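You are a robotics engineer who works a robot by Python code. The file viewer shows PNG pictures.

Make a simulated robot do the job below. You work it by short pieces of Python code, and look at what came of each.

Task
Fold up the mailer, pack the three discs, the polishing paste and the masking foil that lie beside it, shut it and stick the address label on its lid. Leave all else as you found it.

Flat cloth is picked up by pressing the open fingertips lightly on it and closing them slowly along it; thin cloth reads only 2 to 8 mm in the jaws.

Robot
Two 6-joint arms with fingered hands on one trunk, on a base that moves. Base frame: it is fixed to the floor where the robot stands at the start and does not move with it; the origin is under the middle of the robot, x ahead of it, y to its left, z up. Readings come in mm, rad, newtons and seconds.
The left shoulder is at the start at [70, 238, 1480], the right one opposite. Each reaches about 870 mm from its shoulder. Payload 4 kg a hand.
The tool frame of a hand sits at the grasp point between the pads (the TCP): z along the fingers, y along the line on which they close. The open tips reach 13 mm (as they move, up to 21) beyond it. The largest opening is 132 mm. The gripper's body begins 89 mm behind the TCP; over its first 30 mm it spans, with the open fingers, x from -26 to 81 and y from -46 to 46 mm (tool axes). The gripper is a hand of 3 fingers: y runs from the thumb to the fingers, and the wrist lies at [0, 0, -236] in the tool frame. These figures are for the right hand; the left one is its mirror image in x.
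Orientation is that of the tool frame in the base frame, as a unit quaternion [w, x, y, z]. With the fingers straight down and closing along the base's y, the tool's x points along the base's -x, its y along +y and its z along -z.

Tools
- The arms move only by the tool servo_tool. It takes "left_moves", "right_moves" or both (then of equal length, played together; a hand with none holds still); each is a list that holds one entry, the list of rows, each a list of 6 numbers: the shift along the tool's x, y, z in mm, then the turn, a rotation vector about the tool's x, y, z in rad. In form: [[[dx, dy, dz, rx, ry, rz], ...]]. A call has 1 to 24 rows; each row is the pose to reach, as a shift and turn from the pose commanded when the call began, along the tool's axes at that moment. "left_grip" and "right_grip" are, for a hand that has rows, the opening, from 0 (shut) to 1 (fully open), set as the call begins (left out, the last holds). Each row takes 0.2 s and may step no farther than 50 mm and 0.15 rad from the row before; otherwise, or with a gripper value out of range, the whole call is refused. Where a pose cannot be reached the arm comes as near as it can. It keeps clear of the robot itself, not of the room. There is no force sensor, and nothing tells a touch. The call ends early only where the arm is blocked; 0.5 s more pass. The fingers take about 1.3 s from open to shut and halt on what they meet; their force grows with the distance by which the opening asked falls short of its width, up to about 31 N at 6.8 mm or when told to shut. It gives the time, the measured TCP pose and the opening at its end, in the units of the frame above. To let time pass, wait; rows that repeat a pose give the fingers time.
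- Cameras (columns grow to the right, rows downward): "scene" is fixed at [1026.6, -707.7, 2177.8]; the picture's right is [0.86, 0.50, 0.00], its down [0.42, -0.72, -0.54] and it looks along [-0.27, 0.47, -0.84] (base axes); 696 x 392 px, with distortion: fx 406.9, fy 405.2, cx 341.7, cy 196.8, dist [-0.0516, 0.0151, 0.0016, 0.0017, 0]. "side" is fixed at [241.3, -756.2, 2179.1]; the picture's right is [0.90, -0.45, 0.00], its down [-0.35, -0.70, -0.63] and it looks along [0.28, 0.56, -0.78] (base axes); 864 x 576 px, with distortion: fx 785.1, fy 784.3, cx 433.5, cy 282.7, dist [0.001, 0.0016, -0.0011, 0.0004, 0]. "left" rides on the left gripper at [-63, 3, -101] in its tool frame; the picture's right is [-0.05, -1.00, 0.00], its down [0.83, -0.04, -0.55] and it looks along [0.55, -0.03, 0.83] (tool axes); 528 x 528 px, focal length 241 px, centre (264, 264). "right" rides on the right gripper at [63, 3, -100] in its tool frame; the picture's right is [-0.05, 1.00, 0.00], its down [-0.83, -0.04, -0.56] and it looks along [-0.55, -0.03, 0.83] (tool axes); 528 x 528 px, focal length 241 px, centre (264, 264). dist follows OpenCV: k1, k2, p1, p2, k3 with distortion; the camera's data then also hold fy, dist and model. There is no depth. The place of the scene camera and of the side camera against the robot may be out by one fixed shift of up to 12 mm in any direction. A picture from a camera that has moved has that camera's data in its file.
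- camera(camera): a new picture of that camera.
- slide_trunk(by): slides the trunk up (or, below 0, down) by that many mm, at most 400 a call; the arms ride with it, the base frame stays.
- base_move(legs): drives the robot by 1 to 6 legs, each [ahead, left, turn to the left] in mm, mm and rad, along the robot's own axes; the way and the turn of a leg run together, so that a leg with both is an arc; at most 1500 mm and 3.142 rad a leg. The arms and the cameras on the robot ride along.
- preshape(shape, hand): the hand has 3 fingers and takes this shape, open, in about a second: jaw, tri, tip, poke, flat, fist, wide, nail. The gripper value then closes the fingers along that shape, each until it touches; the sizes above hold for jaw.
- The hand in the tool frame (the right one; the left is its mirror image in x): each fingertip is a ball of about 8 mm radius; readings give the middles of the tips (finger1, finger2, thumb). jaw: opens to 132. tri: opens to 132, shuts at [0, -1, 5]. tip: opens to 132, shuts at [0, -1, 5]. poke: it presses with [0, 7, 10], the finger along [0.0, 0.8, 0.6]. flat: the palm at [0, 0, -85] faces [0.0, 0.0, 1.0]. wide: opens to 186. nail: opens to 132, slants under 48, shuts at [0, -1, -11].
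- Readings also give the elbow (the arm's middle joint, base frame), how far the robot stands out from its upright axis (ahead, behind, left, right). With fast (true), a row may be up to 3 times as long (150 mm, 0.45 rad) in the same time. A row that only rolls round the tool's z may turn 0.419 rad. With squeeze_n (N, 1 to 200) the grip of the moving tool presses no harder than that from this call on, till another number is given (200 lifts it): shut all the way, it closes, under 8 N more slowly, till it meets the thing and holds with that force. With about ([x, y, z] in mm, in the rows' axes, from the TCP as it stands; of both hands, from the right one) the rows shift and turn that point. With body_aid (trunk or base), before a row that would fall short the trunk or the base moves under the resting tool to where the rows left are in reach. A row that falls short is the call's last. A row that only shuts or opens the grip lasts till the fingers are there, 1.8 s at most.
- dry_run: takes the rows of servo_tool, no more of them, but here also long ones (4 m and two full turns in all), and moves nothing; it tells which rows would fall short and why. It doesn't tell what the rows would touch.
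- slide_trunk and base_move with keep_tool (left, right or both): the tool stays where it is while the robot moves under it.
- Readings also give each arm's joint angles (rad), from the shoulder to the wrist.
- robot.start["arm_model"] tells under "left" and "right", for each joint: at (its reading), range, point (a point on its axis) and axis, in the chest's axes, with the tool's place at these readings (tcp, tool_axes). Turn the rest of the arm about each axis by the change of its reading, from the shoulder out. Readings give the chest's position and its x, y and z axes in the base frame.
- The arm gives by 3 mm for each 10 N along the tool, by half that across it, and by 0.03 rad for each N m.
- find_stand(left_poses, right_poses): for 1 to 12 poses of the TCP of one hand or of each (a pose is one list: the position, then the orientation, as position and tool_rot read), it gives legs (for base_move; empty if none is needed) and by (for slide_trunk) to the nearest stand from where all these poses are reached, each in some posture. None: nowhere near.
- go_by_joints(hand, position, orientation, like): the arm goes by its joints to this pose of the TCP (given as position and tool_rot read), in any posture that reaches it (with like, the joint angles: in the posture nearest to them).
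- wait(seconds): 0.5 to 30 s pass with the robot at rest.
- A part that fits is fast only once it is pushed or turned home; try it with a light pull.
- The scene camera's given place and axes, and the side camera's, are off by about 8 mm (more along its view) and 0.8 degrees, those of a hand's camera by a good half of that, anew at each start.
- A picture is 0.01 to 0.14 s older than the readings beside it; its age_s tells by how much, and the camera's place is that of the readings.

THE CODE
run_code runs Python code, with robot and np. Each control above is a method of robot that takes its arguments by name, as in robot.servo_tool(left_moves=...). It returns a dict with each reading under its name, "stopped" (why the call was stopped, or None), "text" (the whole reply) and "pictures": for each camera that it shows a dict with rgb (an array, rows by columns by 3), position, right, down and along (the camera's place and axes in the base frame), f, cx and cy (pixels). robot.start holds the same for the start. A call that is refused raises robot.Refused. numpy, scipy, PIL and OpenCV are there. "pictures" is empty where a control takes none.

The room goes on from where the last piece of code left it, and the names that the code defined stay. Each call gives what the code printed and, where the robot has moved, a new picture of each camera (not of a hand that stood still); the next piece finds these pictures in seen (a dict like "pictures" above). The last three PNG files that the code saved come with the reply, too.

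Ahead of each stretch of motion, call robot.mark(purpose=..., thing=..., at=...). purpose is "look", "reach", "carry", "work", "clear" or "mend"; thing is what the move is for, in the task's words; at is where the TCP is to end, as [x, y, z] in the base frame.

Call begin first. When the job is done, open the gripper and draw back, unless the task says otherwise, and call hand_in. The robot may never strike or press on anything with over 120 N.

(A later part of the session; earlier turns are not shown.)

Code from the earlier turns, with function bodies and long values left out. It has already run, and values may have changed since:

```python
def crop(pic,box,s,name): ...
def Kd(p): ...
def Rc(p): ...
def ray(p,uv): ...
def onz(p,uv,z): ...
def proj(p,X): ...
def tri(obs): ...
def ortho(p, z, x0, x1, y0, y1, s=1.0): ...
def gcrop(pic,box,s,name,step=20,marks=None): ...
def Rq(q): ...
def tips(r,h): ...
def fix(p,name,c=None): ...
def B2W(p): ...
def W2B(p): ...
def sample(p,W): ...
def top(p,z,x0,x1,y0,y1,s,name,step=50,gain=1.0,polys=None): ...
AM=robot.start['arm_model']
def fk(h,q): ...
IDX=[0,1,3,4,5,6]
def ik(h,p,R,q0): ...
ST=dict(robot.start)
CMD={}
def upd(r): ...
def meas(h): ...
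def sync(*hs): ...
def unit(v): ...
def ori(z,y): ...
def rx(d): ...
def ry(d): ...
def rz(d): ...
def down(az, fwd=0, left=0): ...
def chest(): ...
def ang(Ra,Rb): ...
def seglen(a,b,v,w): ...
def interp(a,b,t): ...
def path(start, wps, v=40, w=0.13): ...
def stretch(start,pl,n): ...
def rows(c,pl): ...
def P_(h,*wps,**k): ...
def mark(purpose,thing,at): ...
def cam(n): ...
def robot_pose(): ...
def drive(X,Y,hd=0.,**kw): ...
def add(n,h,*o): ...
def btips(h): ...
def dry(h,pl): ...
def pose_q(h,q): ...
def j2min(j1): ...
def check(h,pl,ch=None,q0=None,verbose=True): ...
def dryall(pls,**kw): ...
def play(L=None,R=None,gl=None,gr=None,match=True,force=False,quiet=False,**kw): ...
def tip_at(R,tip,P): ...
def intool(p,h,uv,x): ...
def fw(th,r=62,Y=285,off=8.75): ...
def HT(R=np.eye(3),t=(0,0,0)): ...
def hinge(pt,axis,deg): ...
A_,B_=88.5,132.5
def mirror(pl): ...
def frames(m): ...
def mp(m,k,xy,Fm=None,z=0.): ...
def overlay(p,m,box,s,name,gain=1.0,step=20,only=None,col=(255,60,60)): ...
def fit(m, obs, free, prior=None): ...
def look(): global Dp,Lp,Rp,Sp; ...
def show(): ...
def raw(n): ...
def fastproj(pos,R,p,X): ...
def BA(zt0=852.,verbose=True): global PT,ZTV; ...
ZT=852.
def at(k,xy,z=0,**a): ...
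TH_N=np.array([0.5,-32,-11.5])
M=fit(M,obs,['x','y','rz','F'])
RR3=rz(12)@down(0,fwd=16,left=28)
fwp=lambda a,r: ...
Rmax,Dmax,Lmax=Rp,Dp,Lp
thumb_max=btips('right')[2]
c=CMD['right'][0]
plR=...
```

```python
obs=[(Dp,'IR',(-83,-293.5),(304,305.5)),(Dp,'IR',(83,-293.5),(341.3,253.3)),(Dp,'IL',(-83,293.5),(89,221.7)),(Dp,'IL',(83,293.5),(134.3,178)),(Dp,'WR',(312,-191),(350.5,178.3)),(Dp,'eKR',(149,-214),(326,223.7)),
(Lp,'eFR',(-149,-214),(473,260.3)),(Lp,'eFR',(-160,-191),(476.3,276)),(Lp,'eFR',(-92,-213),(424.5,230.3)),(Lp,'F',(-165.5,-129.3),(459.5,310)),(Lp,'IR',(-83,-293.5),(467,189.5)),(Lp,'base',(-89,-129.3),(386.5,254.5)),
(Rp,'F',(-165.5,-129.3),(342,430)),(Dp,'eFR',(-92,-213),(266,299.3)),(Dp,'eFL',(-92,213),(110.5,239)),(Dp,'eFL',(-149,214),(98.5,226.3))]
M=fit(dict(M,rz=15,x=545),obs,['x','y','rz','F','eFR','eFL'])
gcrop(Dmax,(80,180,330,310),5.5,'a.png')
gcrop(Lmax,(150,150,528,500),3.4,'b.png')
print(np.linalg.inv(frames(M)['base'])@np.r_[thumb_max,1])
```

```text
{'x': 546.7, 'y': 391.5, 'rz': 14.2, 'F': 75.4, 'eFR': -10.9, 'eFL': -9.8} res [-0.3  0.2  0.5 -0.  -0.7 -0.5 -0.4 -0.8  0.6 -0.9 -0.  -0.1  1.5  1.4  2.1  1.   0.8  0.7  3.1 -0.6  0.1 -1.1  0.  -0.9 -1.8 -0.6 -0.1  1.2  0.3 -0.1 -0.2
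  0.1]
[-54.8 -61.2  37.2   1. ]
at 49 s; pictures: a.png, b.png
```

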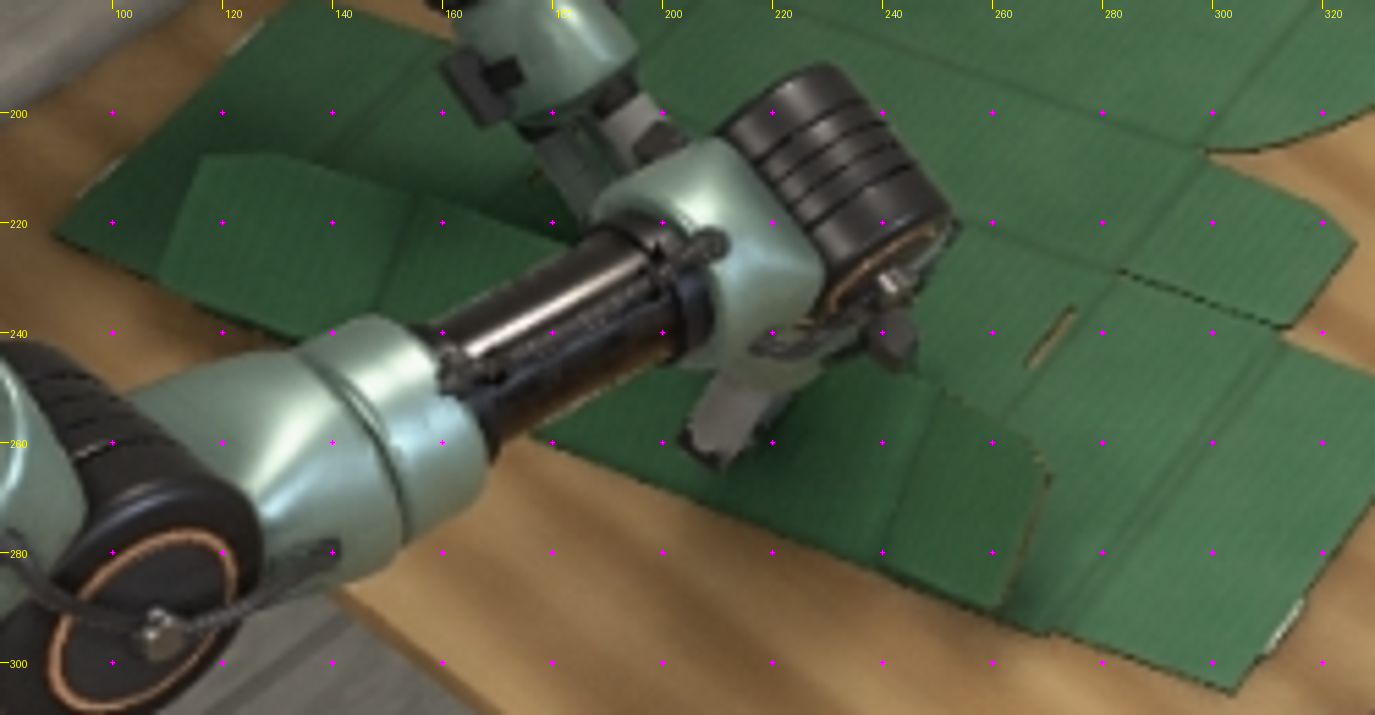

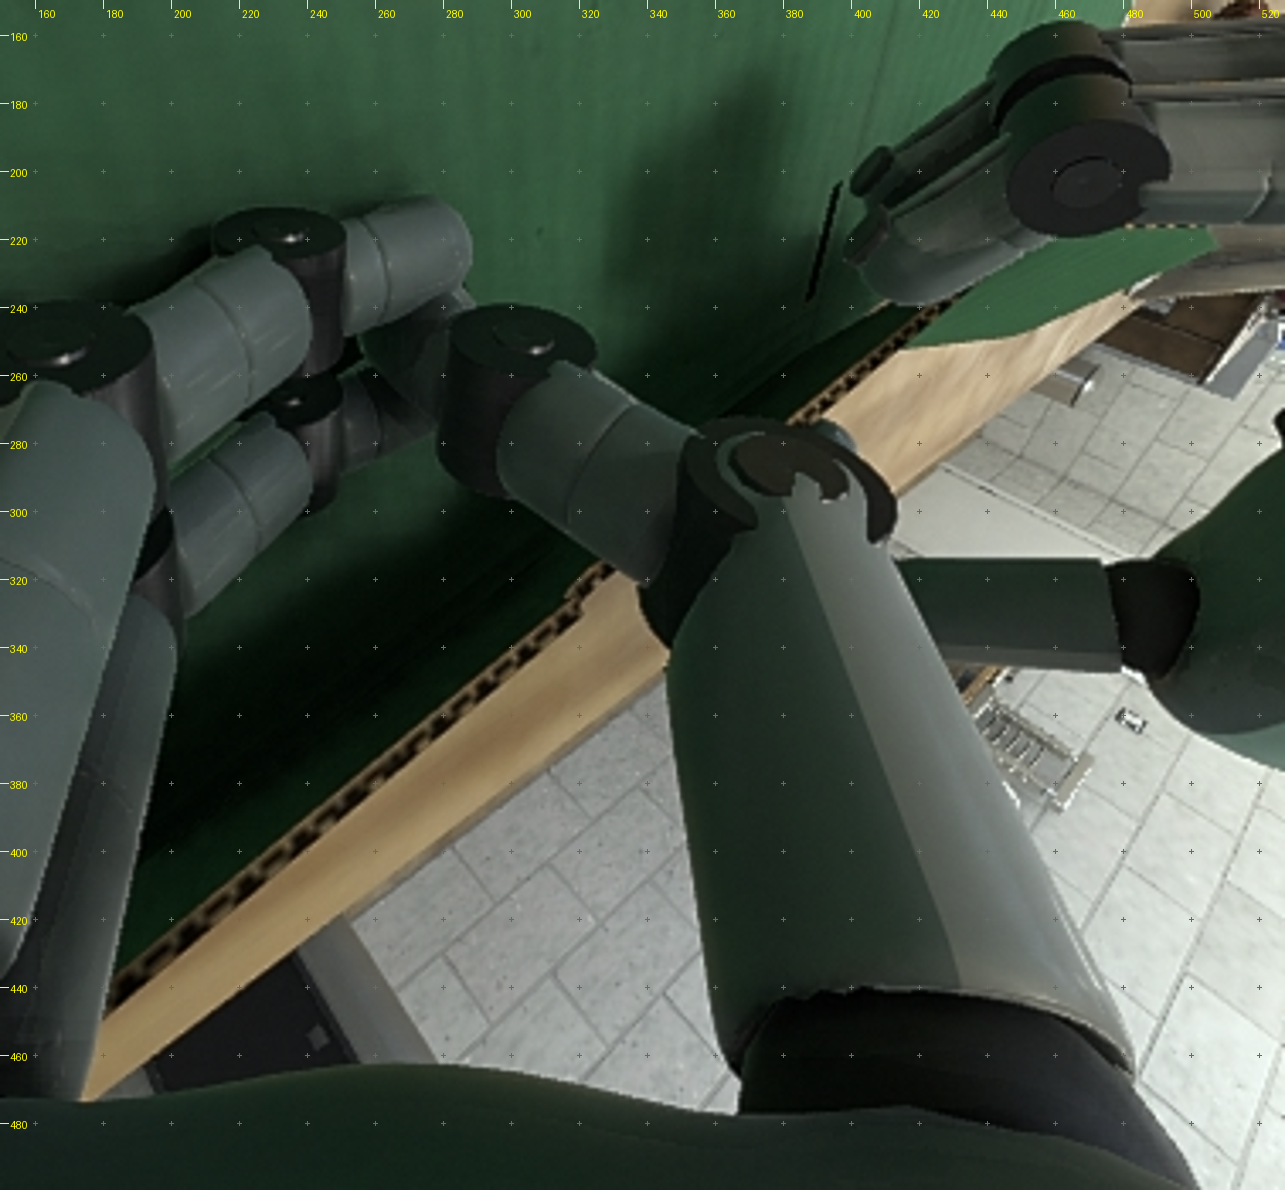

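```python
def evalp(h,pls,Xr,Yr,dz,q0=None,hd=0):
    cp=np.array([Xr+4,Yr,1479.+dz]); cR=rz(hd); out=[]
    q=np.array(q0 if q0 is not None else ST[h+'_joint angles']); rg=np.array(AM[h]['range'])
    for p,R in pls:
        q,e=ik(h,cR.T@(np.array(p)-cp),cR.T@R,q)
        pts=fk(h,q)[2]@cR.T+cp
        out.append('e%.0f s%.2f q%s elb%s'%(e,q[1]-j2min(q[0]),np.round(q[IDX],2).tolist(),np.round(pts[3]).astype(int).tolist()))
    return out
def side_hand(yaw,pitch):
    # right hand from the right: fingers to +Y turned by yaw toward +X, pitched down, camera on top
    z=np.array([np.sin(np.radians(yaw))*np.cos(np.radians(pitch)),np.cos(np.radians(yaw))*np.cos(np.radians(pitch)),-np.sin(np.radians(pitch))])
    return ori(z,np.cross(z,[0,0,1.]))
print(side_hand(0,25))
MT=dict(M,x=425,y=355,rz=0)
def wingpt(K,m=None,r=180,y=-178,off=-18): return mp(dict(m or MT,K=K),'WR',(A_+r,y),z=off)
Rk=[(wingpt(K),side_hand(yw,25)) for K,yw in ((13,35),(30,25),(50,10),(70,0),(100,-5),(140,0))]
def pinchF(m,y=100,r=55,tilt=35):
    Fm=frames(m); RF=Fm['F'][:3,:3]
    z=RF@np.array([np.cos(np.radians(tilt)),-np.sin(np.radians(tilt)),0]); R=ori(z,RF[:,2])
    return mp(m,'F',(-A_-r,y),Fm)-R[:,2]*4,R
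Lk=[pinchF(M),pinchF(MT),(pinchF(MT)[0]+[0,0,75],rx(-8)@pinchF(MT)[1]),([445,440,862],down(0,fwd=10,left=-35)),([470,615,862],down(0,fwd=5))]
for Xr,dz in ((25,0),(25,-150),(80,-100),(120,0)):
    print('---',Xr,dz)
    for s in evalp('right',Rk,Xr,390,dz): print(' R',s)
    for s in evalp('left',Lk,Xr,390,dz): print(' L',s)
```

```text
[[ 0.   1.   0. ]
 [ 0.4 -0.   0.9]
 [ 0.9  0.  -0.4]]
--- 25 0
 R e51 s0.44 q[0.66, 0.18, 0.19, 1.61, -0.85, -0.57] elb[313, 95, 1250]
 R e35 s0.51 q[0.73, 0.23, 0.19, 1.49, -1.08, -0.53] elb[325, 80, 1268]
 R e24 s0.58 q[0.8, 0.28, 0.19, 1.34, -1.37, -0.55] elb[338, 66, 1288]
 R e4 s0.61 q[0.84, 0.3, 0.19, 1.25, -1.61, -0.6] elb[343, 58, 1298]
 R e37 s0.63 q[0.86, 0.32, 0.03, 1.19, -1.81, -0.77] elb[345, 51, 1305]
 R e70 s0.59 q[0.61, 0.35, 0.03, 1.33, -1.83, -0.97] elb[292, 42, 1251]
 L e0 s0.00 q[-0.29, -0.15, 1.73, 0.46, -1.13, -0.03] elb[32, 582, 1167]
 L e0 s0.01 q[-0.5, -0.14, 1.88, 0.54, -1.23, -0.3] elb[-31, 583, 1186]
 L e0 s0.09 q[-0.53, -0.06, 2.08, 0.72, -1.37, -0.19] elb[-42, 610, 1188]
 L e0 s0.02 q[-0.06, -0.13, 1.37, 0.51, -1.18, -0.13] elb[106, 586, 1161]
 L e0 s0.12 q[0.04, -0.03, 1.42, -0.04, -1.38, 0.01] elb[139, 618, 1161]
--- 25 -150
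 R e0 s0.48 q[0.53, 0.27, 0.77, 1.44, -1.1, -0.06] elb[278, 68, 1079]
 R e0 s0.54 q[0.57, 0.32, 0.86, 1.41, -1.32, -0.0] elb[286, 54, 1090]
 R e0 s0.60 q[0.64, 0.35, 0.89, 1.41, -1.61, -0.02] elb[300, 42, 1108]
 R e0 s0.63 q[0.58, 0.4, 1.1, 1.49, -1.79, 0.05] elb[283, 29, 1100]
 R e0 s0.69 q[0.31, 0.54, 1.51, 1.7, -1.79, 0.19] elb[208, -11, 1077]
 R e0 s0.98 q[-0.23, 0.83, 1.86, 1.93, -1.37, 0.07] elb[75, -82, 1112]
 L e0 s-0.13 q[-0.29, -0.28, 2.2, 0.31, -1.58, 0.1] elb[36, 540, 1026]
 L e0 s-0.16 q[-0.53, -0.31, 2.37, 0.38, -1.69, -0.19] elb[-34, 530, 1052]
 L e1 s0.02 q[-0.46, -0.13, 2.51, 0.67, -1.79, 0.11] elb[-18, 587, 1031]
 L e0 s-0.08 q[-0.11, -0.23, 1.9, 0.39, -1.61, 0.06] elb[90, 557, 1016]
 L e0 s0.10 q[0.06, -0.05, 1.88, -0.06, -1.85, -0.02] elb[144, 611, 1012]
--- 80 -100
 R e0 s0.44 q[0.36, 0.28, 0.86, 1.52, -1.07, -0.14] elb[286, 65, 1102]
 R e0 s0.50 q[0.37, 0.34, 0.99, 1.48, -1.27, -0.05] elb[289, 48, 1109]
 R e0 s0.57 q[0.42, 0.39, 1.07, 1.49, -1.56, -0.04] elb[299, 33, 1121]
 R e0 s0.61 q[0.36, 0.44, 1.26, 1.55, -1.72, 0.01] elb[280, 16, 1119]
 R e0 s0.75 q[0.08, 0.6, 1.62, 1.75, -1.68, 0.09] elb[202, -28, 1119]
 R e0 s0.99 q[-0.43, 0.84, 1.87, 1.94, -1.28, -0.11] elb[87, -85, 1173]
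 L e0 s-0.12 q[-0.51, -0.27, 2.19, 0.35, -1.39, -0.02] elb[27, 542, 1095]
 L e0 s-0.13 q[-0.75, -0.28, 2.31, 0.45, -1.46, -0.31] elb[-37, 540, 1133]
 L e0 s0.02 q[-0.74, -0.13, 2.49, 0.67, -1.56, -0.1] elb[-41, 588, 1123]
 L e0 s-0.08 q[-0.3, -0.23, 1.9, 0.4, -1.46, -0.04] elb[88, 557, 1072]
 L e0 s0.09 q[-0.14, -0.06, 1.93, -0.06, -1.7, -0.02] elb[135, 610, 1058]
--- 120 0
 R e7 s0.45 q[0.55, 0.23, 0.19, 1.72, -1.05, -0.7] elb[379, 80, 1230]
 R e0 s0.47 q[0.42, 0.29, 0.58, 1.56, -1.23, -0.44] elb[343, 62, 1212]
 R e0 s0.51 q[0.37, 0.34, 0.82, 1.47, -1.49, -0.34] elb[329, 46, 1210]
 R e0 s0.55 q[0.26, 0.4, 1.09, 1.5, -1.65, -0.25] elb[294, 30, 1202]
 R e0 s0.66 q[-0.04, 0.51, 1.46, 1.64, -1.64, -0.18] elb[211, -4, 1200]
 R e0 s0.75 q[-0.44, 0.6, 1.61, 1.76, -1.38, -0.35] elb[106, -28, 1227]
 L e0 s-0.03 q[-0.58, -0.18, 1.92, 0.49, -1.06, -0.14] elb[42, 570, 1200]
 L e0 s-0.02 q[-0.79, -0.17, 2.0, 0.58, -1.13, -0.44] elb[-12, 576, 1234]
 L e0 s0.08 q[-0.85, -0.07, 2.21, 0.76, -1.25, -0.33] elb[-29, 606, 1245]
 L e0 s-0.02 q[-0.35, -0.17, 1.63, 0.5, -1.17, -0.19] elb[110, 576, 1172]
 L e0 s0.11 q[-0.25, -0.04, 1.71, -0.04, -1.37, -0.01] elb[139, 614, 1162]
at 49 s; pictures: none, as the robot has not moved
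```

```python
sync('right'); CMD['left']=(meas('left')[0]+[0,0,-6],CMD['left'][1])
pP,RP=pinchF(M,tilt=40)
pre=pP-RP[:,2]*62
DX=np.array([85.,0,0])
c=CMD['left'][0]
plL=P_('left',(c+[0,5,40],None,20),([480,470,965],rz(-35)@down(90,fwd=8,left=-37)@np.eye(3) if False else interp((c,CMD['left'][1]),(c,RP),0.5)[1]),(pre-DX+[0,0,14],RP),v=30)
c=CMD['right'][0]
plR=P_('right',(c+[-10,-15,58],None,22),(np.array([590,150,975.])-DX,side_hand(45,32)),v=30)
check('left',plL);check('right',plR); print(pP,pre)
mark('reach','mailer',plL[-1][0])
play(L=plL,R=plR,gl=0.33)
```

```text
left n 17 ikerr 0.0 margin 0.27 self 0.02 |j6|>1.12 jump 0.18 armYmax 716 armZmin 1004 q [-0.66, 0.05, 0.0, 2.12, 0.72, -1.12, -0.02]
right n 11 ikerr 0.0 margin 0.29 self 0.04 |j6|>0.80 jump 0.15 armYmax 260 armZmin 1045 q [-0.22, 0.44, 0.0, 1.59, 1.41, -0.8, 0.29]
[421.6 465.6 909.1] [400.2 501.3 955.1]
left p [314.1 501.6 967.2] cmd-meas [ 1.1 -0.3  1.9] dang 0.3 w 41.6 q [-0.674, 0.052, 0.0, 2.126, 0.723, -1.11, -0.023]
right p [504.6 151.8 975.3] cmd-meas [ 0.4 -1.8 -0.3] dang 0.4 w 41.8 q [-0.246, 0.436, 0.0, 1.627, 1.389, -0.785, 0.309]
chest [  30.   389.8 1479.2] [0.02, 0.03, 0.01]
at 54 s; pictures: scene, right, left, side
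```

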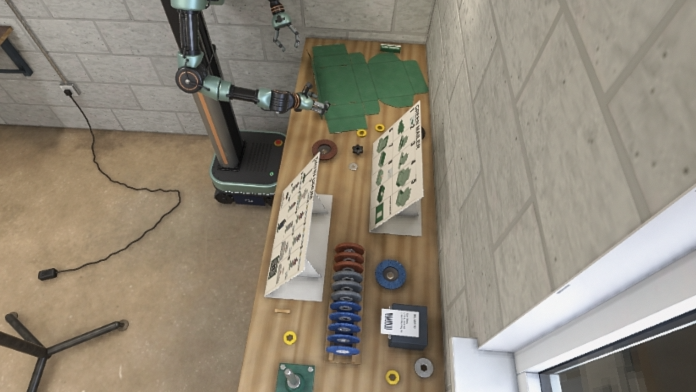

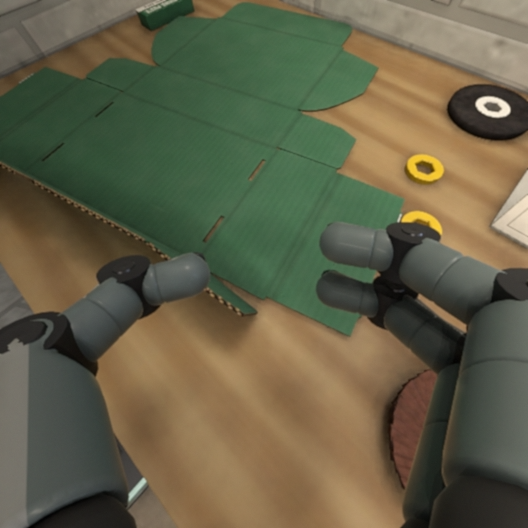

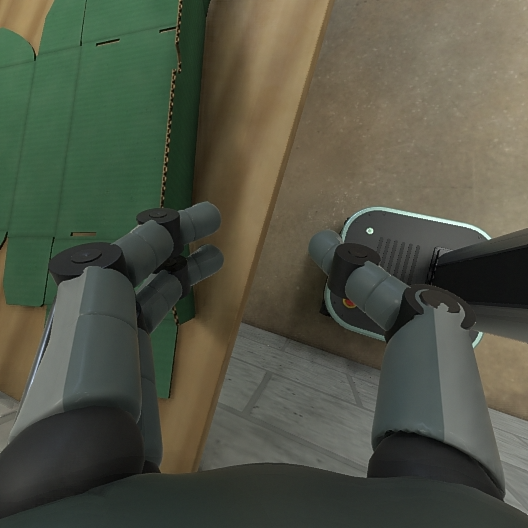

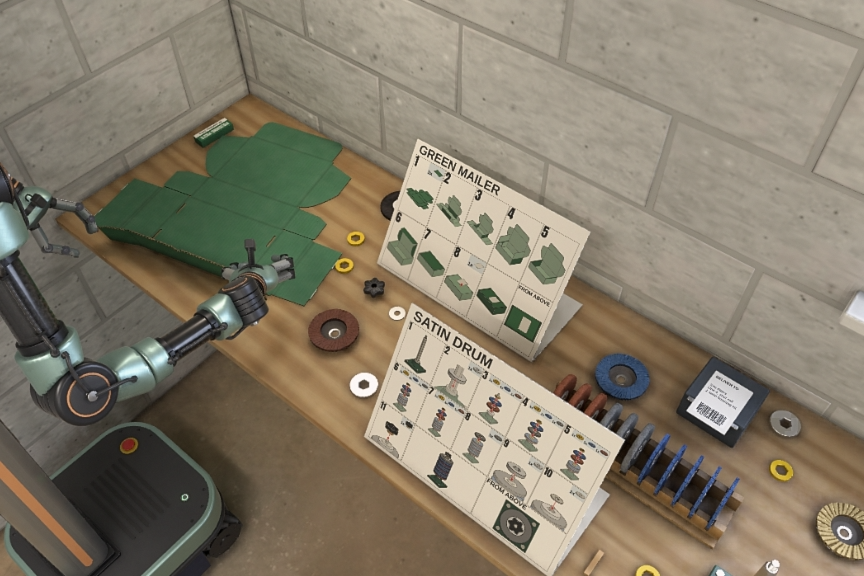

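```python
mark('reach','mailer',pre+[0,0,14])
drive(110,388)
upd(robot.preshape(shape='jaw',hand='right')); sync(); show(); look()
overlay(Lp,M,(0,0,528,528),1.8,'a.png',gain=1.5)
gcrop(Rp,(300,40,528,260),4,'b.png')
```

```text
robot 116.8 389.2 -0.11 None [520.0, 269.0, 305.0, 443.0]
left p [399.6 498.5 968.3] cmd-meas [0. 0. 0.] dang 0.0 w 41.6 q [-0.672, 0.051, 0.0, 2.126, 0.721, -1.112, -0.023]
right p [588.7 150.4 975.3] cmd-meas [0. 0. 0.] dang 0.0 w 130.5 q [-0.243, 0.436, 0.0, 1.625, 1.389, -0.787, 0.309]
chest [ 112.8  388.4 1478.1] [0.03, 0.01, -0.1]
at 57 s; pictures: scene, right, left, side, a.png, b.png
```

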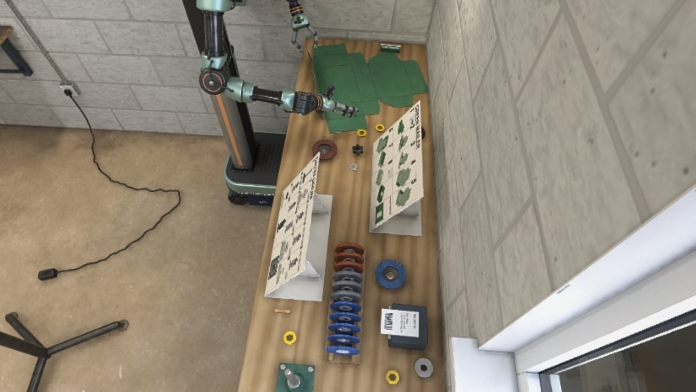

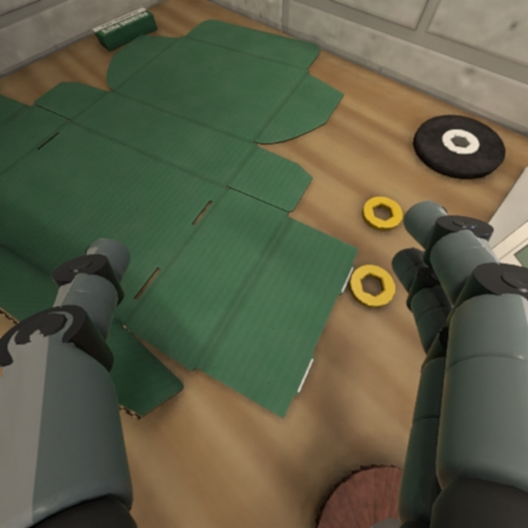

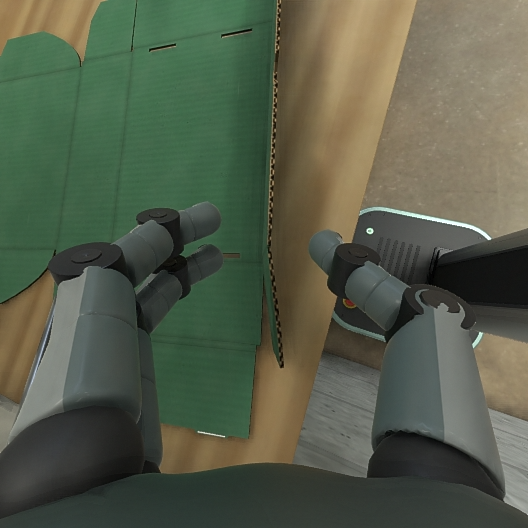

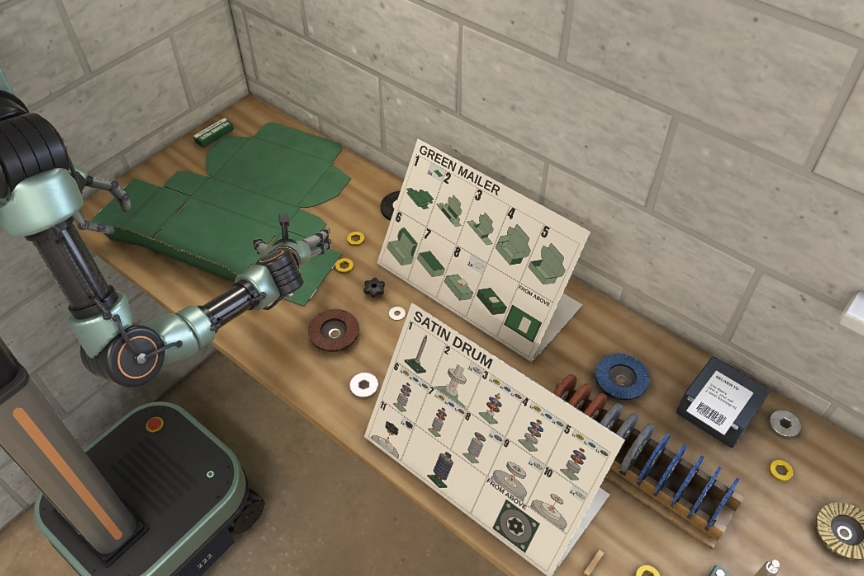

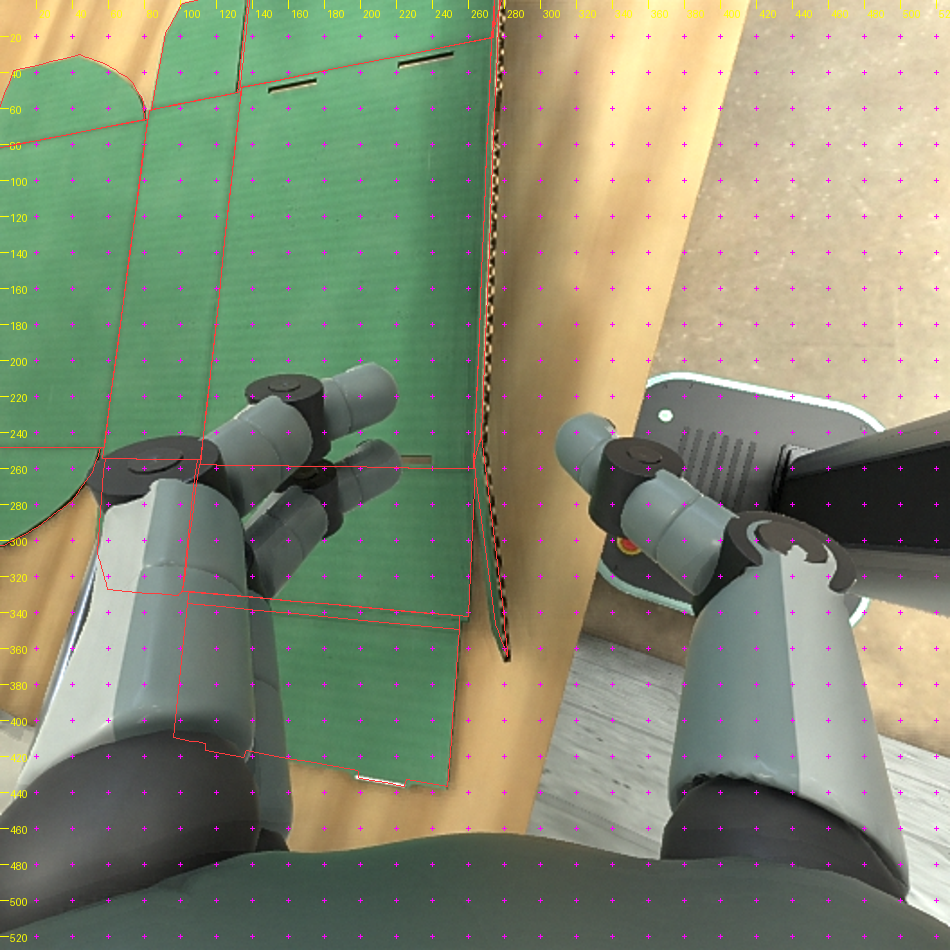

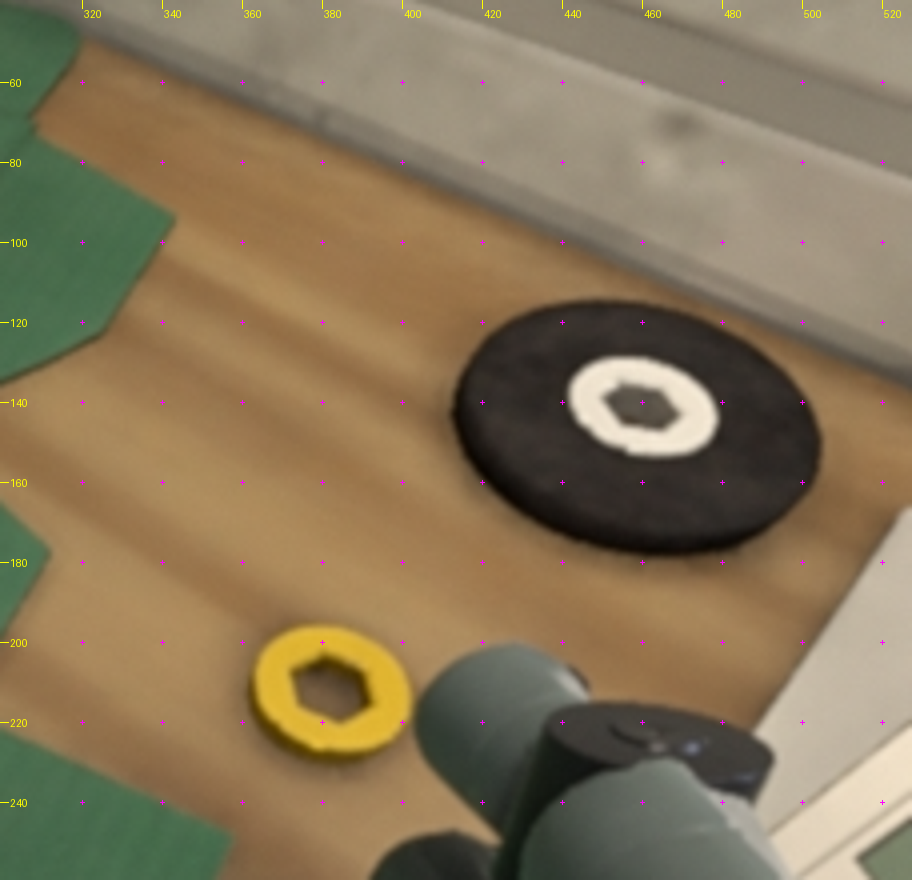

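```python
pP,RP=pinchF(M,tilt=40)
mark('reach','mailer',pP)
play(L=P_('left',(pP-RP[:,2]*40,RP,20),(pP,RP,14)),R=P_('right',(CMD['right'][0]+[8,-12,-10],None)),gr=0,quiet=True)
def grip(h,g,**kw):
    r=upd(robot.servo_tool(**{h+'_moves':[[[0,0,0,0,0,0]]],h+'_grip':float(g)},**kw)); print(h,'width',ST[h+'_width'],ST[h+'_fingertips'],r['stopped']); return r
grip('left',0,squeeze_n=22); show()
```

```text
left width 0.0 [[-12.3, 6.1, 4.9], [12.0, 6.4, 5.8], [0.0, -7.9, 3.1]] None
left p [423.2 465.1 907.6] cmd-meas [-1.6  0.5  1.5] dang 0.3 w 0.0 q [-0.552, -0.094, 0.0, 1.869, 0.658, -1.042, -0.171]
right p [599.8 137.4 964.7] cmd-meas [-3.1  0.9  0.6] dang 0.0 w 0.2 q [-0.201, 0.44, 0.0, 1.543, 1.438, -0.798, 0.244]
chest [ 114.5  387.2 1479.8] [0.04, 0.05, -0.1]
at 62 s; pictures: scene, right, left, side
```

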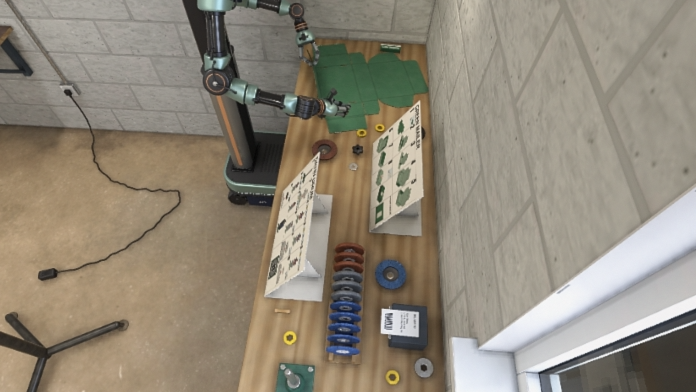

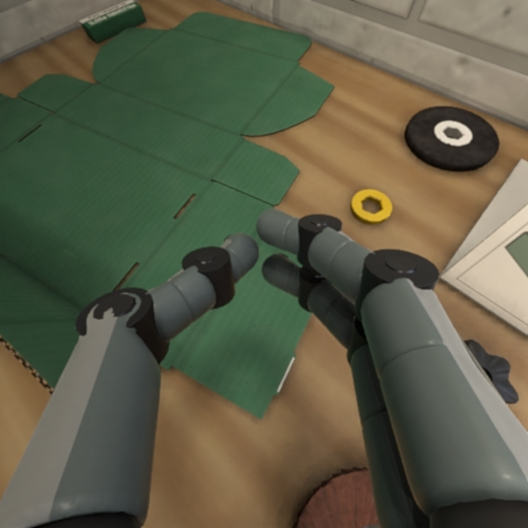

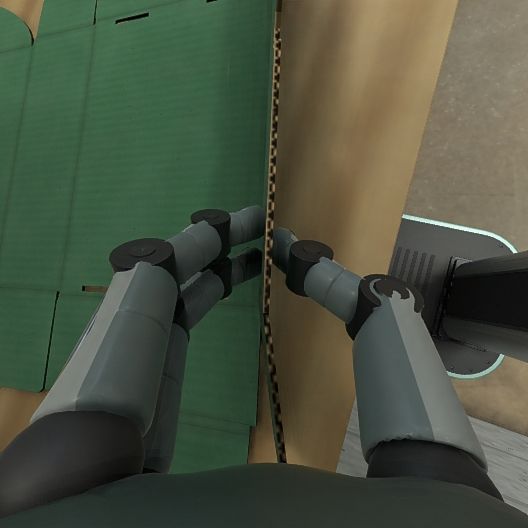

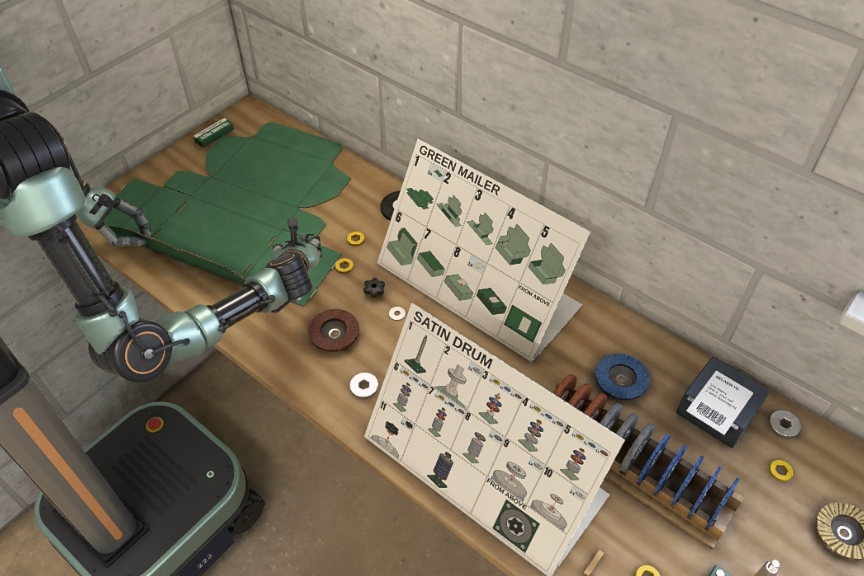

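```python
sync('right')
Mstart=dict(M)
def carry(t,h,roll):
    m=dict(M); 
    for k in ('x','y','rz'): m[k]=Mstart[k]+(MT[k]-Mstart[k])*t
    p,R=pinchF(m,tilt=40); return p+[0,0,h],rx(-roll)@R
plL=P_('left',carry(0,18,1.5)+(9,),carry(0.05,40,4)+(11,),carry(0.4,62,6)+(14,),carry(1,75,8)+(14,))
plR=P_('right',([640,105,1005],side_hand(35,32),20))
check('left',plL);check('right',plR)
mark('carry','mailer',plL[-1][0])
play(L=plL,R=plR,match=False); look()
gcrop(Dp,(40,110,370,380),4,'a.png')
```

```text
left n 13 ikerr 0.0 margin 0.31 self 0.06 |j6|>1.06 jump 0.03 armYmax 711 armZmin 1037 q [-0.79, 0.04, 0.0, 2.14, 0.93, -1.22, -0.32]
right n 4 ikerr 0.0 margin 0.86 self 0.61 |j6|>0.87 jump 0.07 armYmax 80 armZmin 1046 q [0.04, 0.52, 0.0, 1.35, 1.54, -1.07, 0.14]
left p [322.3 457.2 984.9] cmd-meas [-0.5  0.3 -0.8] dang 0.2 w 0.0 q [-0.803, 0.044, 0.0, 2.152, 0.937, -1.213, -0.325]
right p [ 638.4  104.7 1005.3] cmd-meas [ 1.6  0.3 -0.3] dang 0.2 w 0.2 q [0.017, 0.532, 0.0, 1.375, 1.552, -1.061, 0.152]
chest [ 114.2  387.3 1479.8] [0.03, 0.03, -0.1]
at 65 s; pictures: scene, right, left, side, a.png
```

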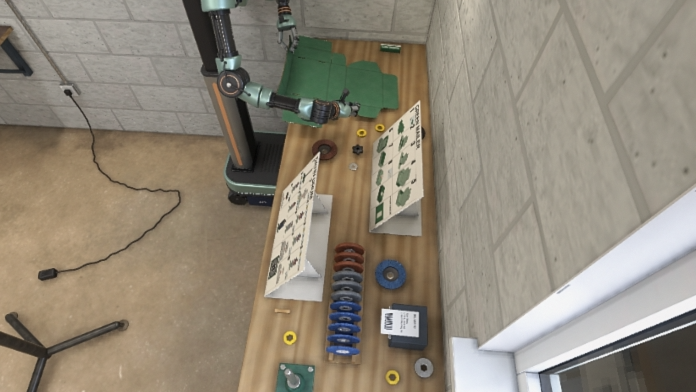

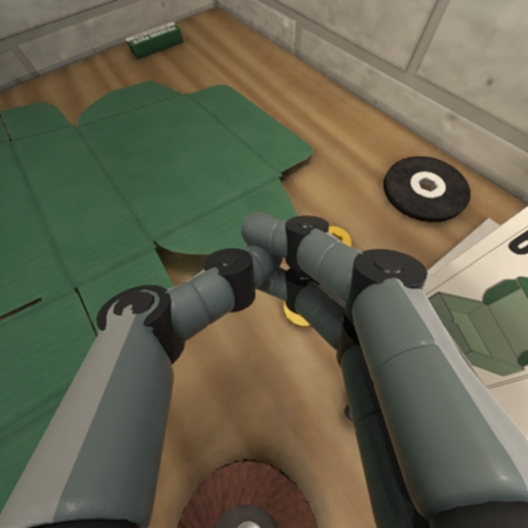

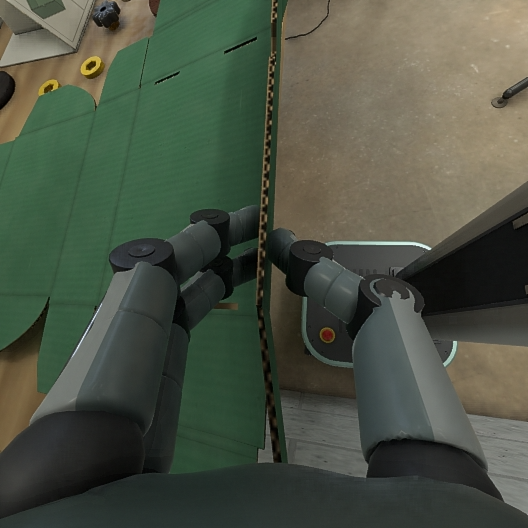

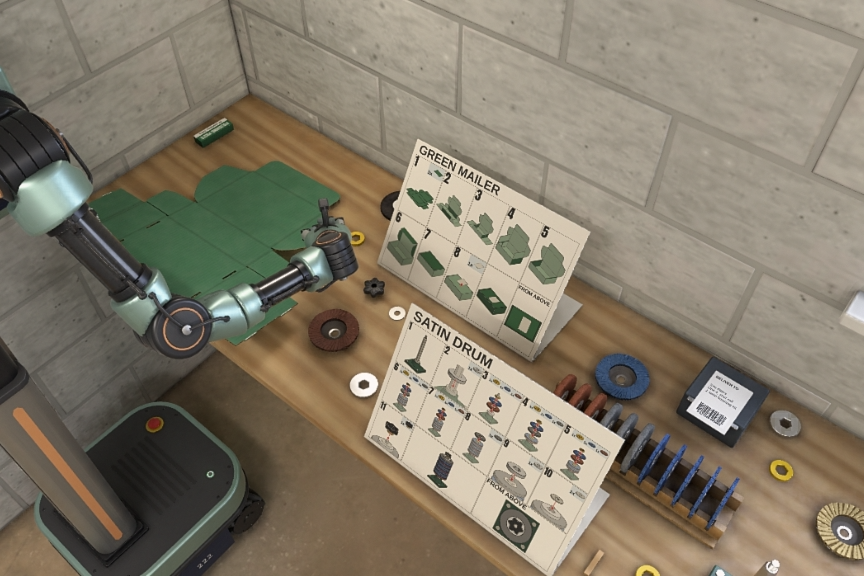

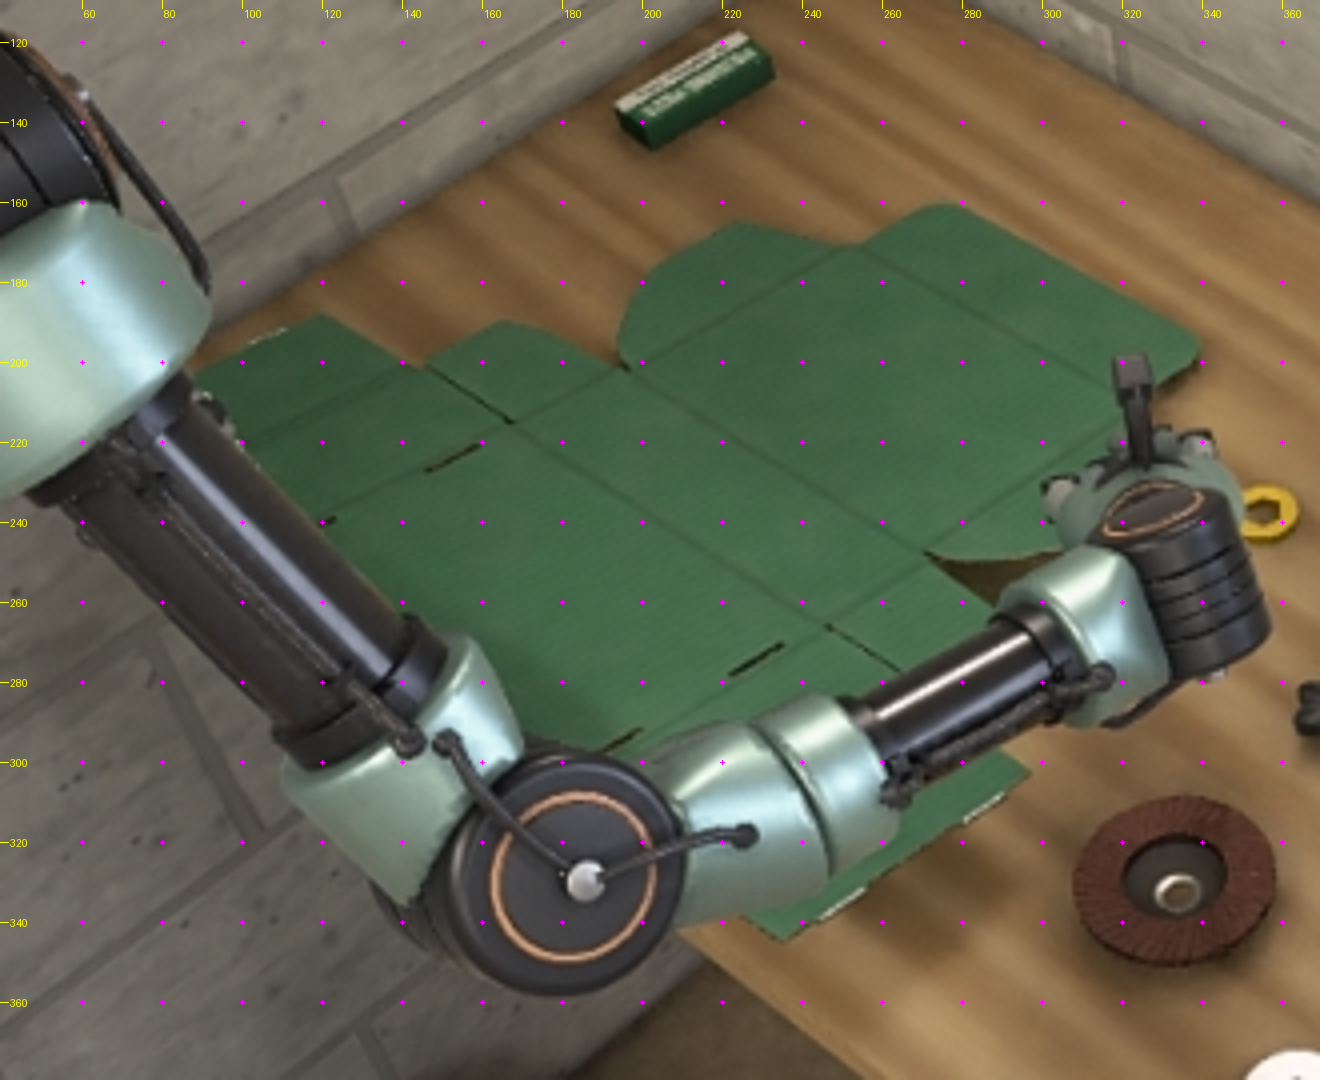

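```python
obs=[(Dp,'IR',(-83,-293.5),(235,344.5)),(Dp,'IR',(83,-293.5),(297,302.5)),(Dp,'IL',(83,293.5),(120,188)),(Dp,'WL',(312,191),(223,164.5)),(Dp,'base',(89.5,129.3),(168,215)),(Dp,'base',(89.5,-129.3),(245.5,265.5)),(Dp,'lid',(168,-122),(270.5,247.3)),(Dp,'lid',(168,122),(197,202.3)),
(Dp,'tuck',(411,-113),(339,197)),(Dp,'tuck',(411,113),(273,160.7)),
(Rp,'lid',(168,-122),(155,244)),(Rp,'lid',(168,122),(78,125.5)),(Rp,'base',(89.5,-129.3),(76,288)),(Rp,'lid',(342,-122),(281,176)),(Rp,'tuck',(411,-113),(311,154)),(Rp,'WL',(312,191),(150,82)),
(Lp,'WR',(312,-191),(20,137)),(Lp,'eKR',(149,-214),(118,52)),(Lp,'base',(89.5,-129.3),(140,86)),(Lp,'lid',(168,-122),(97,108)),(Lp,'lid',(168,122),(49,298))]
Mh=fit(dict(MT,z=915,ry=10,rx=-8,K=5),obs,['x','y','z','rx','ry','rz','K','lid'])
for k,xy in (('WR',(243,-191)),('WR',(312,-191)),('WR',(215,-177)),('eKR',(149,-214)),('eKR',(161,-191)),('IR',(83,-293.5))): print(k,xy,mp(Mh,k,xy))
```

```text
{'x': 419.6, 'y': 354.0, 'z': 919.9, 'rx': -1.4, 'ry': 12.2, 'rz': 1.5, 'K': 1.9, 'lid': 2.1} res [  1.9  -0.1   1.4   0.6  -1.   -1.3   0.3   0.6  -1.2   1.   -0.1   0.8  -0.6   0.8  -0.8   0.4   2.1   0.3   1.5  -0.   -0.8  -3.3  -1.7   1.5  -0.1  -2.5
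  -0.6   0.3   2.5  -0.3   0.8  -0.9  20.5 -38.7  -0.2  -0.1  -0.4   1.2  -1.9   2.7   0.5  -2.2]
WR (243, -191) [664.4 169.5 881.1]
WR (312, -191) [732.7 171.4 871.3]
WR (215, -177) [636.3 182.7 884.7]
eKR (149, -214) [572.2 144.  895.7]
eKR (161, -191) [583.3 167.3 893. ]
IR (83, -293.5) [509.9  62.8 909.9]
at 65 s; pictures: none, as the robot has not moved
```

```python
Rk=[([662,186,ZT+23],side_hand(22,29))]+[(wingpt(K,r=170),side_hand(yw,27)) for K,yw in ((30,15),(50,5),(70,0),(100,-3),(140,0))]
pL,RLc=CMD['left']
Lk=[(pL+[0,0,55],RLc),(pL+[0,0,-75],RLc),([440,440,862],down(0,fwd=10,left=-39)),([470,615,862],down(0,fwd=5))]
for Xr,dz in ((110,-70),):
    for s in evalp('right',Rk,Xr,388,dz): print(' R',s)
    for s in evalp('left',Lk,Xr,388,dz): print(' L',s)
```

```text
R e0 s0.44 q[0.33, 0.29, 0.85, 1.43, -1.25, -0.25] elb[308, 60, 1129]
 R e0 s0.50 q[0.41, 0.33, 0.84, 1.44, -1.41, -0.24] elb[329, 48, 1144]
 R e0 s0.54 q[0.37, 0.38, 1.06, 1.44, -1.6, -0.14] elb[315, 34, 1142]
 R e0 s0.60 q[0.23, 0.45, 1.33, 1.54, -1.67, -0.03] elb[276, 12, 1136]
 R e0 s0.76 q[-0.05, 0.61, 1.67, 1.71, -1.58, 0.02] elb[196, -33, 1147]
 R e0 s0.92 q[-0.48, 0.77, 1.84, 1.85, -1.28, -0.17] elb[100, -72, 1192]
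 L e11 s0.29 q[-0.82, 0.14, 2.51, 0.95, -1.38, -0.01] elb[-32, 673, 1171]
 L e0 s0.18 q[-0.78, 0.03, 2.13, 0.92, -1.22, -0.33] elb[-25, 637, 1161]
 L e0 s-0.00 q[-0.39, -0.15, 1.86, 0.55, -1.34, -0.1] elb[88, 577, 1105]
 L e0 s0.10 q[-0.24, -0.05, 1.93, -0.05, -1.6, -0.02] elb[133, 611, 1091]
at 65 s; pictures: none, as the robot has not moved
```

```python
def wing_hand(m,K,tau,phi,x=240,y=-174,gap=0.,ftip=(0,33,4.6),flat=False):
    mm=dict(m,K=K); Fm=frames(mm); Rw=Fm['WR'][:3,:3]; u,v,n=Rw.T
    t,f=np.radians(tau),np.radians(phi)
    z=-np.cos(t)*n+np.sin(t)*(np.cos(f)*v+np.sin(f)*u); R=ori(z,-n)
    return tip_at(R,ftip,mp(mm,'WR',(x,y),Fm,z=-9.5-gap)),R
MT=dict(M,x=426,y=354,rz=1.0,F=75,K=0,lid=0)
p0,R0_=wing_hand(MT,0,50,22); p0=tip_at(R0_,(0,33,4.6),[660,187,ZT+12.5])
plR=P_('right',([650,120,960],R0_,25),(p0+[-8,-42,14],R0_,20),(p0+[-6,-30,1],R0_,12),(p0,R0_,10))
e,ym,q=check('right',plR)
arcK=[(8,50,22),(20,55,15),(35,62,6),(55,70,-5),(75,76,-14),(100,80,-20),(120,82,-22),(140,84,-24)]
for s in evalp('right',[wing_hand(MT,*a) for a in arcK],110,388,0,q0=q): print(s)
```

```text
right n 22 ikerr 0.0 margin 0.60 self 0.38 |j6|>1.08 jump 0.13 armYmax 159 armZmin 990 q [0.41, 0.2, 0.0, 0.7, 1.17, -1.15, 1.34]
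e0 s0.38 q[0.36, 0.21, 0.74, 1.27, -1.08, 1.19] elb[319, 84, 1198]
e0 s0.41 q[0.29, 0.26, 0.83, 1.47, -1.16, 0.9] elb[297, 70, 1191]
e0 s0.46 q[0.25, 0.31, 0.87, 1.64, -1.31, 0.56] elb[284, 54, 1191]
e0 s0.52 q[0.16, 0.37, 1.01, 1.72, -1.46, 0.22] elb[257, 36, 1189]
e0 s0.59 q[-0.01, 0.44, 1.26, 1.76, -1.46, -0.07] elb[207, 15, 1189]
e0 s0.67 q[-0.28, 0.52, 1.47, 1.87, -1.31, -0.55] elb[132, -8, 1204]
e0 s0.66 q[-0.42, 0.51, 1.45, 2.0, -1.25, -1.07] elb[94, -5, 1212]
e0 s0.58 q[-0.43, 0.43, 1.24, 2.09, -1.31, -1.63] elb[87, 17, 1202]
at 65 s; pictures: none, as the robot has not moved
```

```python
sync('right')
plR=P_('right',([655,115,985],interp(CMD['right'],(p0,R0_),0.55)[1],25),(p0+[-8,-46,20],R0_,22),(p0+[-6,-30,1],R0_,12),(p0,R0_,10))
mark('reach','mailer',p0)
play(R=plR,gr=0.38); print(btips('right'),ST['right_fingertips'])
```

```text
left p [322.  458.4 984.1] cmd-meas [-0.1 -0.8 -0. ] dang 0.4 w 0.0 q [-0.803, 0.044, 0.0, 2.15, 0.937, -1.213, -0.323]
right p [666.2 203.5 893.2] cmd-meas [ 0.2 -0.  -0.5] dang 0.5 w 48.9 q [0.386, 0.204, 0.0, 0.752, 1.168, -1.161, 1.353]
chest [ 116.   388.3 1479.1] [0.02, 0.07, -0.1]
[[670.6 182.4 864.5]
 [648.9 192.1 864.9]
 [674.8 226.9 916.1]] [[11.5, 33.8, 4.4], [-12.3, 32.5, 5.2], [0.0, -33.5, 4.5]]
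at 70 s; pictures: scene, right, side
```

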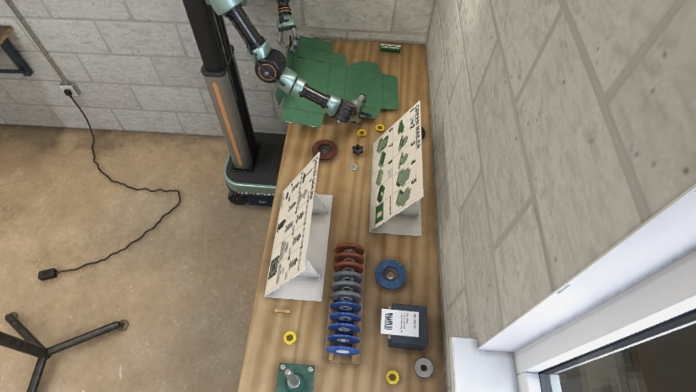

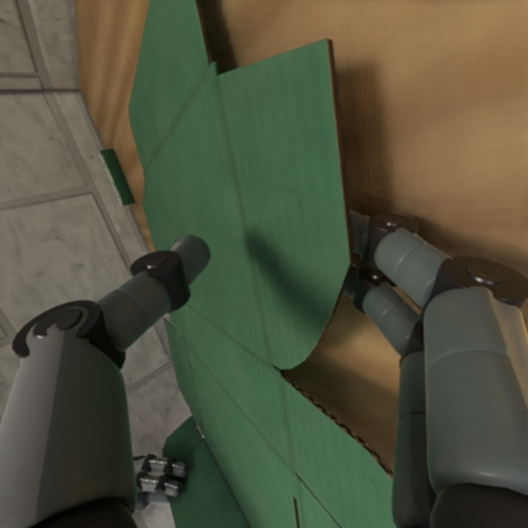

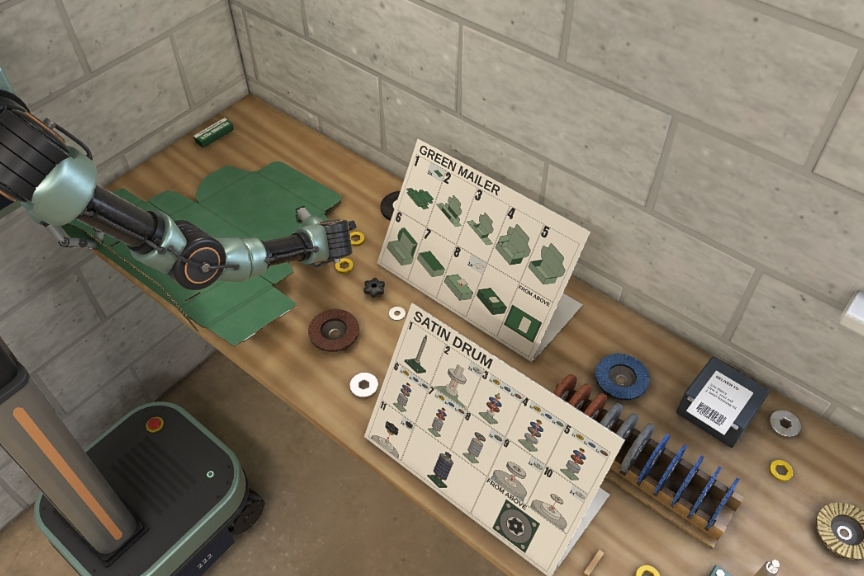

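```python
sync()
pL,RLc=CMD['left']
mark('carry','mailer',pL+[0,0,-73])
play(L=P_('left',(pL+[1,0,-60],None,15),(pL+[2,0,-73],None,7)),R=P_('right',(CMD['right'][0]+[3,6,0],None)),quiet=True)
grip('left',0.3,squeeze_n=200); show(); look()
MT.update(x=428,rz=1.5,K=5)
overlay(Dp,MT,(40,110,370,380),4,'a.png',gain=1.3)
overlay(Lp,MT,(0,0,528,528),1.8,'b.png',gain=1.5)
```

```text
left width 39.5 [[-12.0, 28.1, 5.2], [12.7, 27.3, 4.8], [-0.1, -28.0, 4.2]] None
left p [324.3 458.9 912.5] cmd-meas [-0.3 -0.5 -1.4] dang 0.4 w 39.5 q [-0.709, 0.024, 0.0, 1.876, 0.981, -1.115, -0.49]
right p [669.7 210.6 893.4] cmd-meas [-0.5 -1.1 -0.2] dang 0.0 w 49.4 q [0.394, 0.194, 0.0, 0.744, 1.159, -1.154, 1.353]
chest [ 116.3  388.3 1479.1] [0.02, 0.07, -0.1]
at 73 s; pictures: scene, right, left, side, a.png, b.png
```

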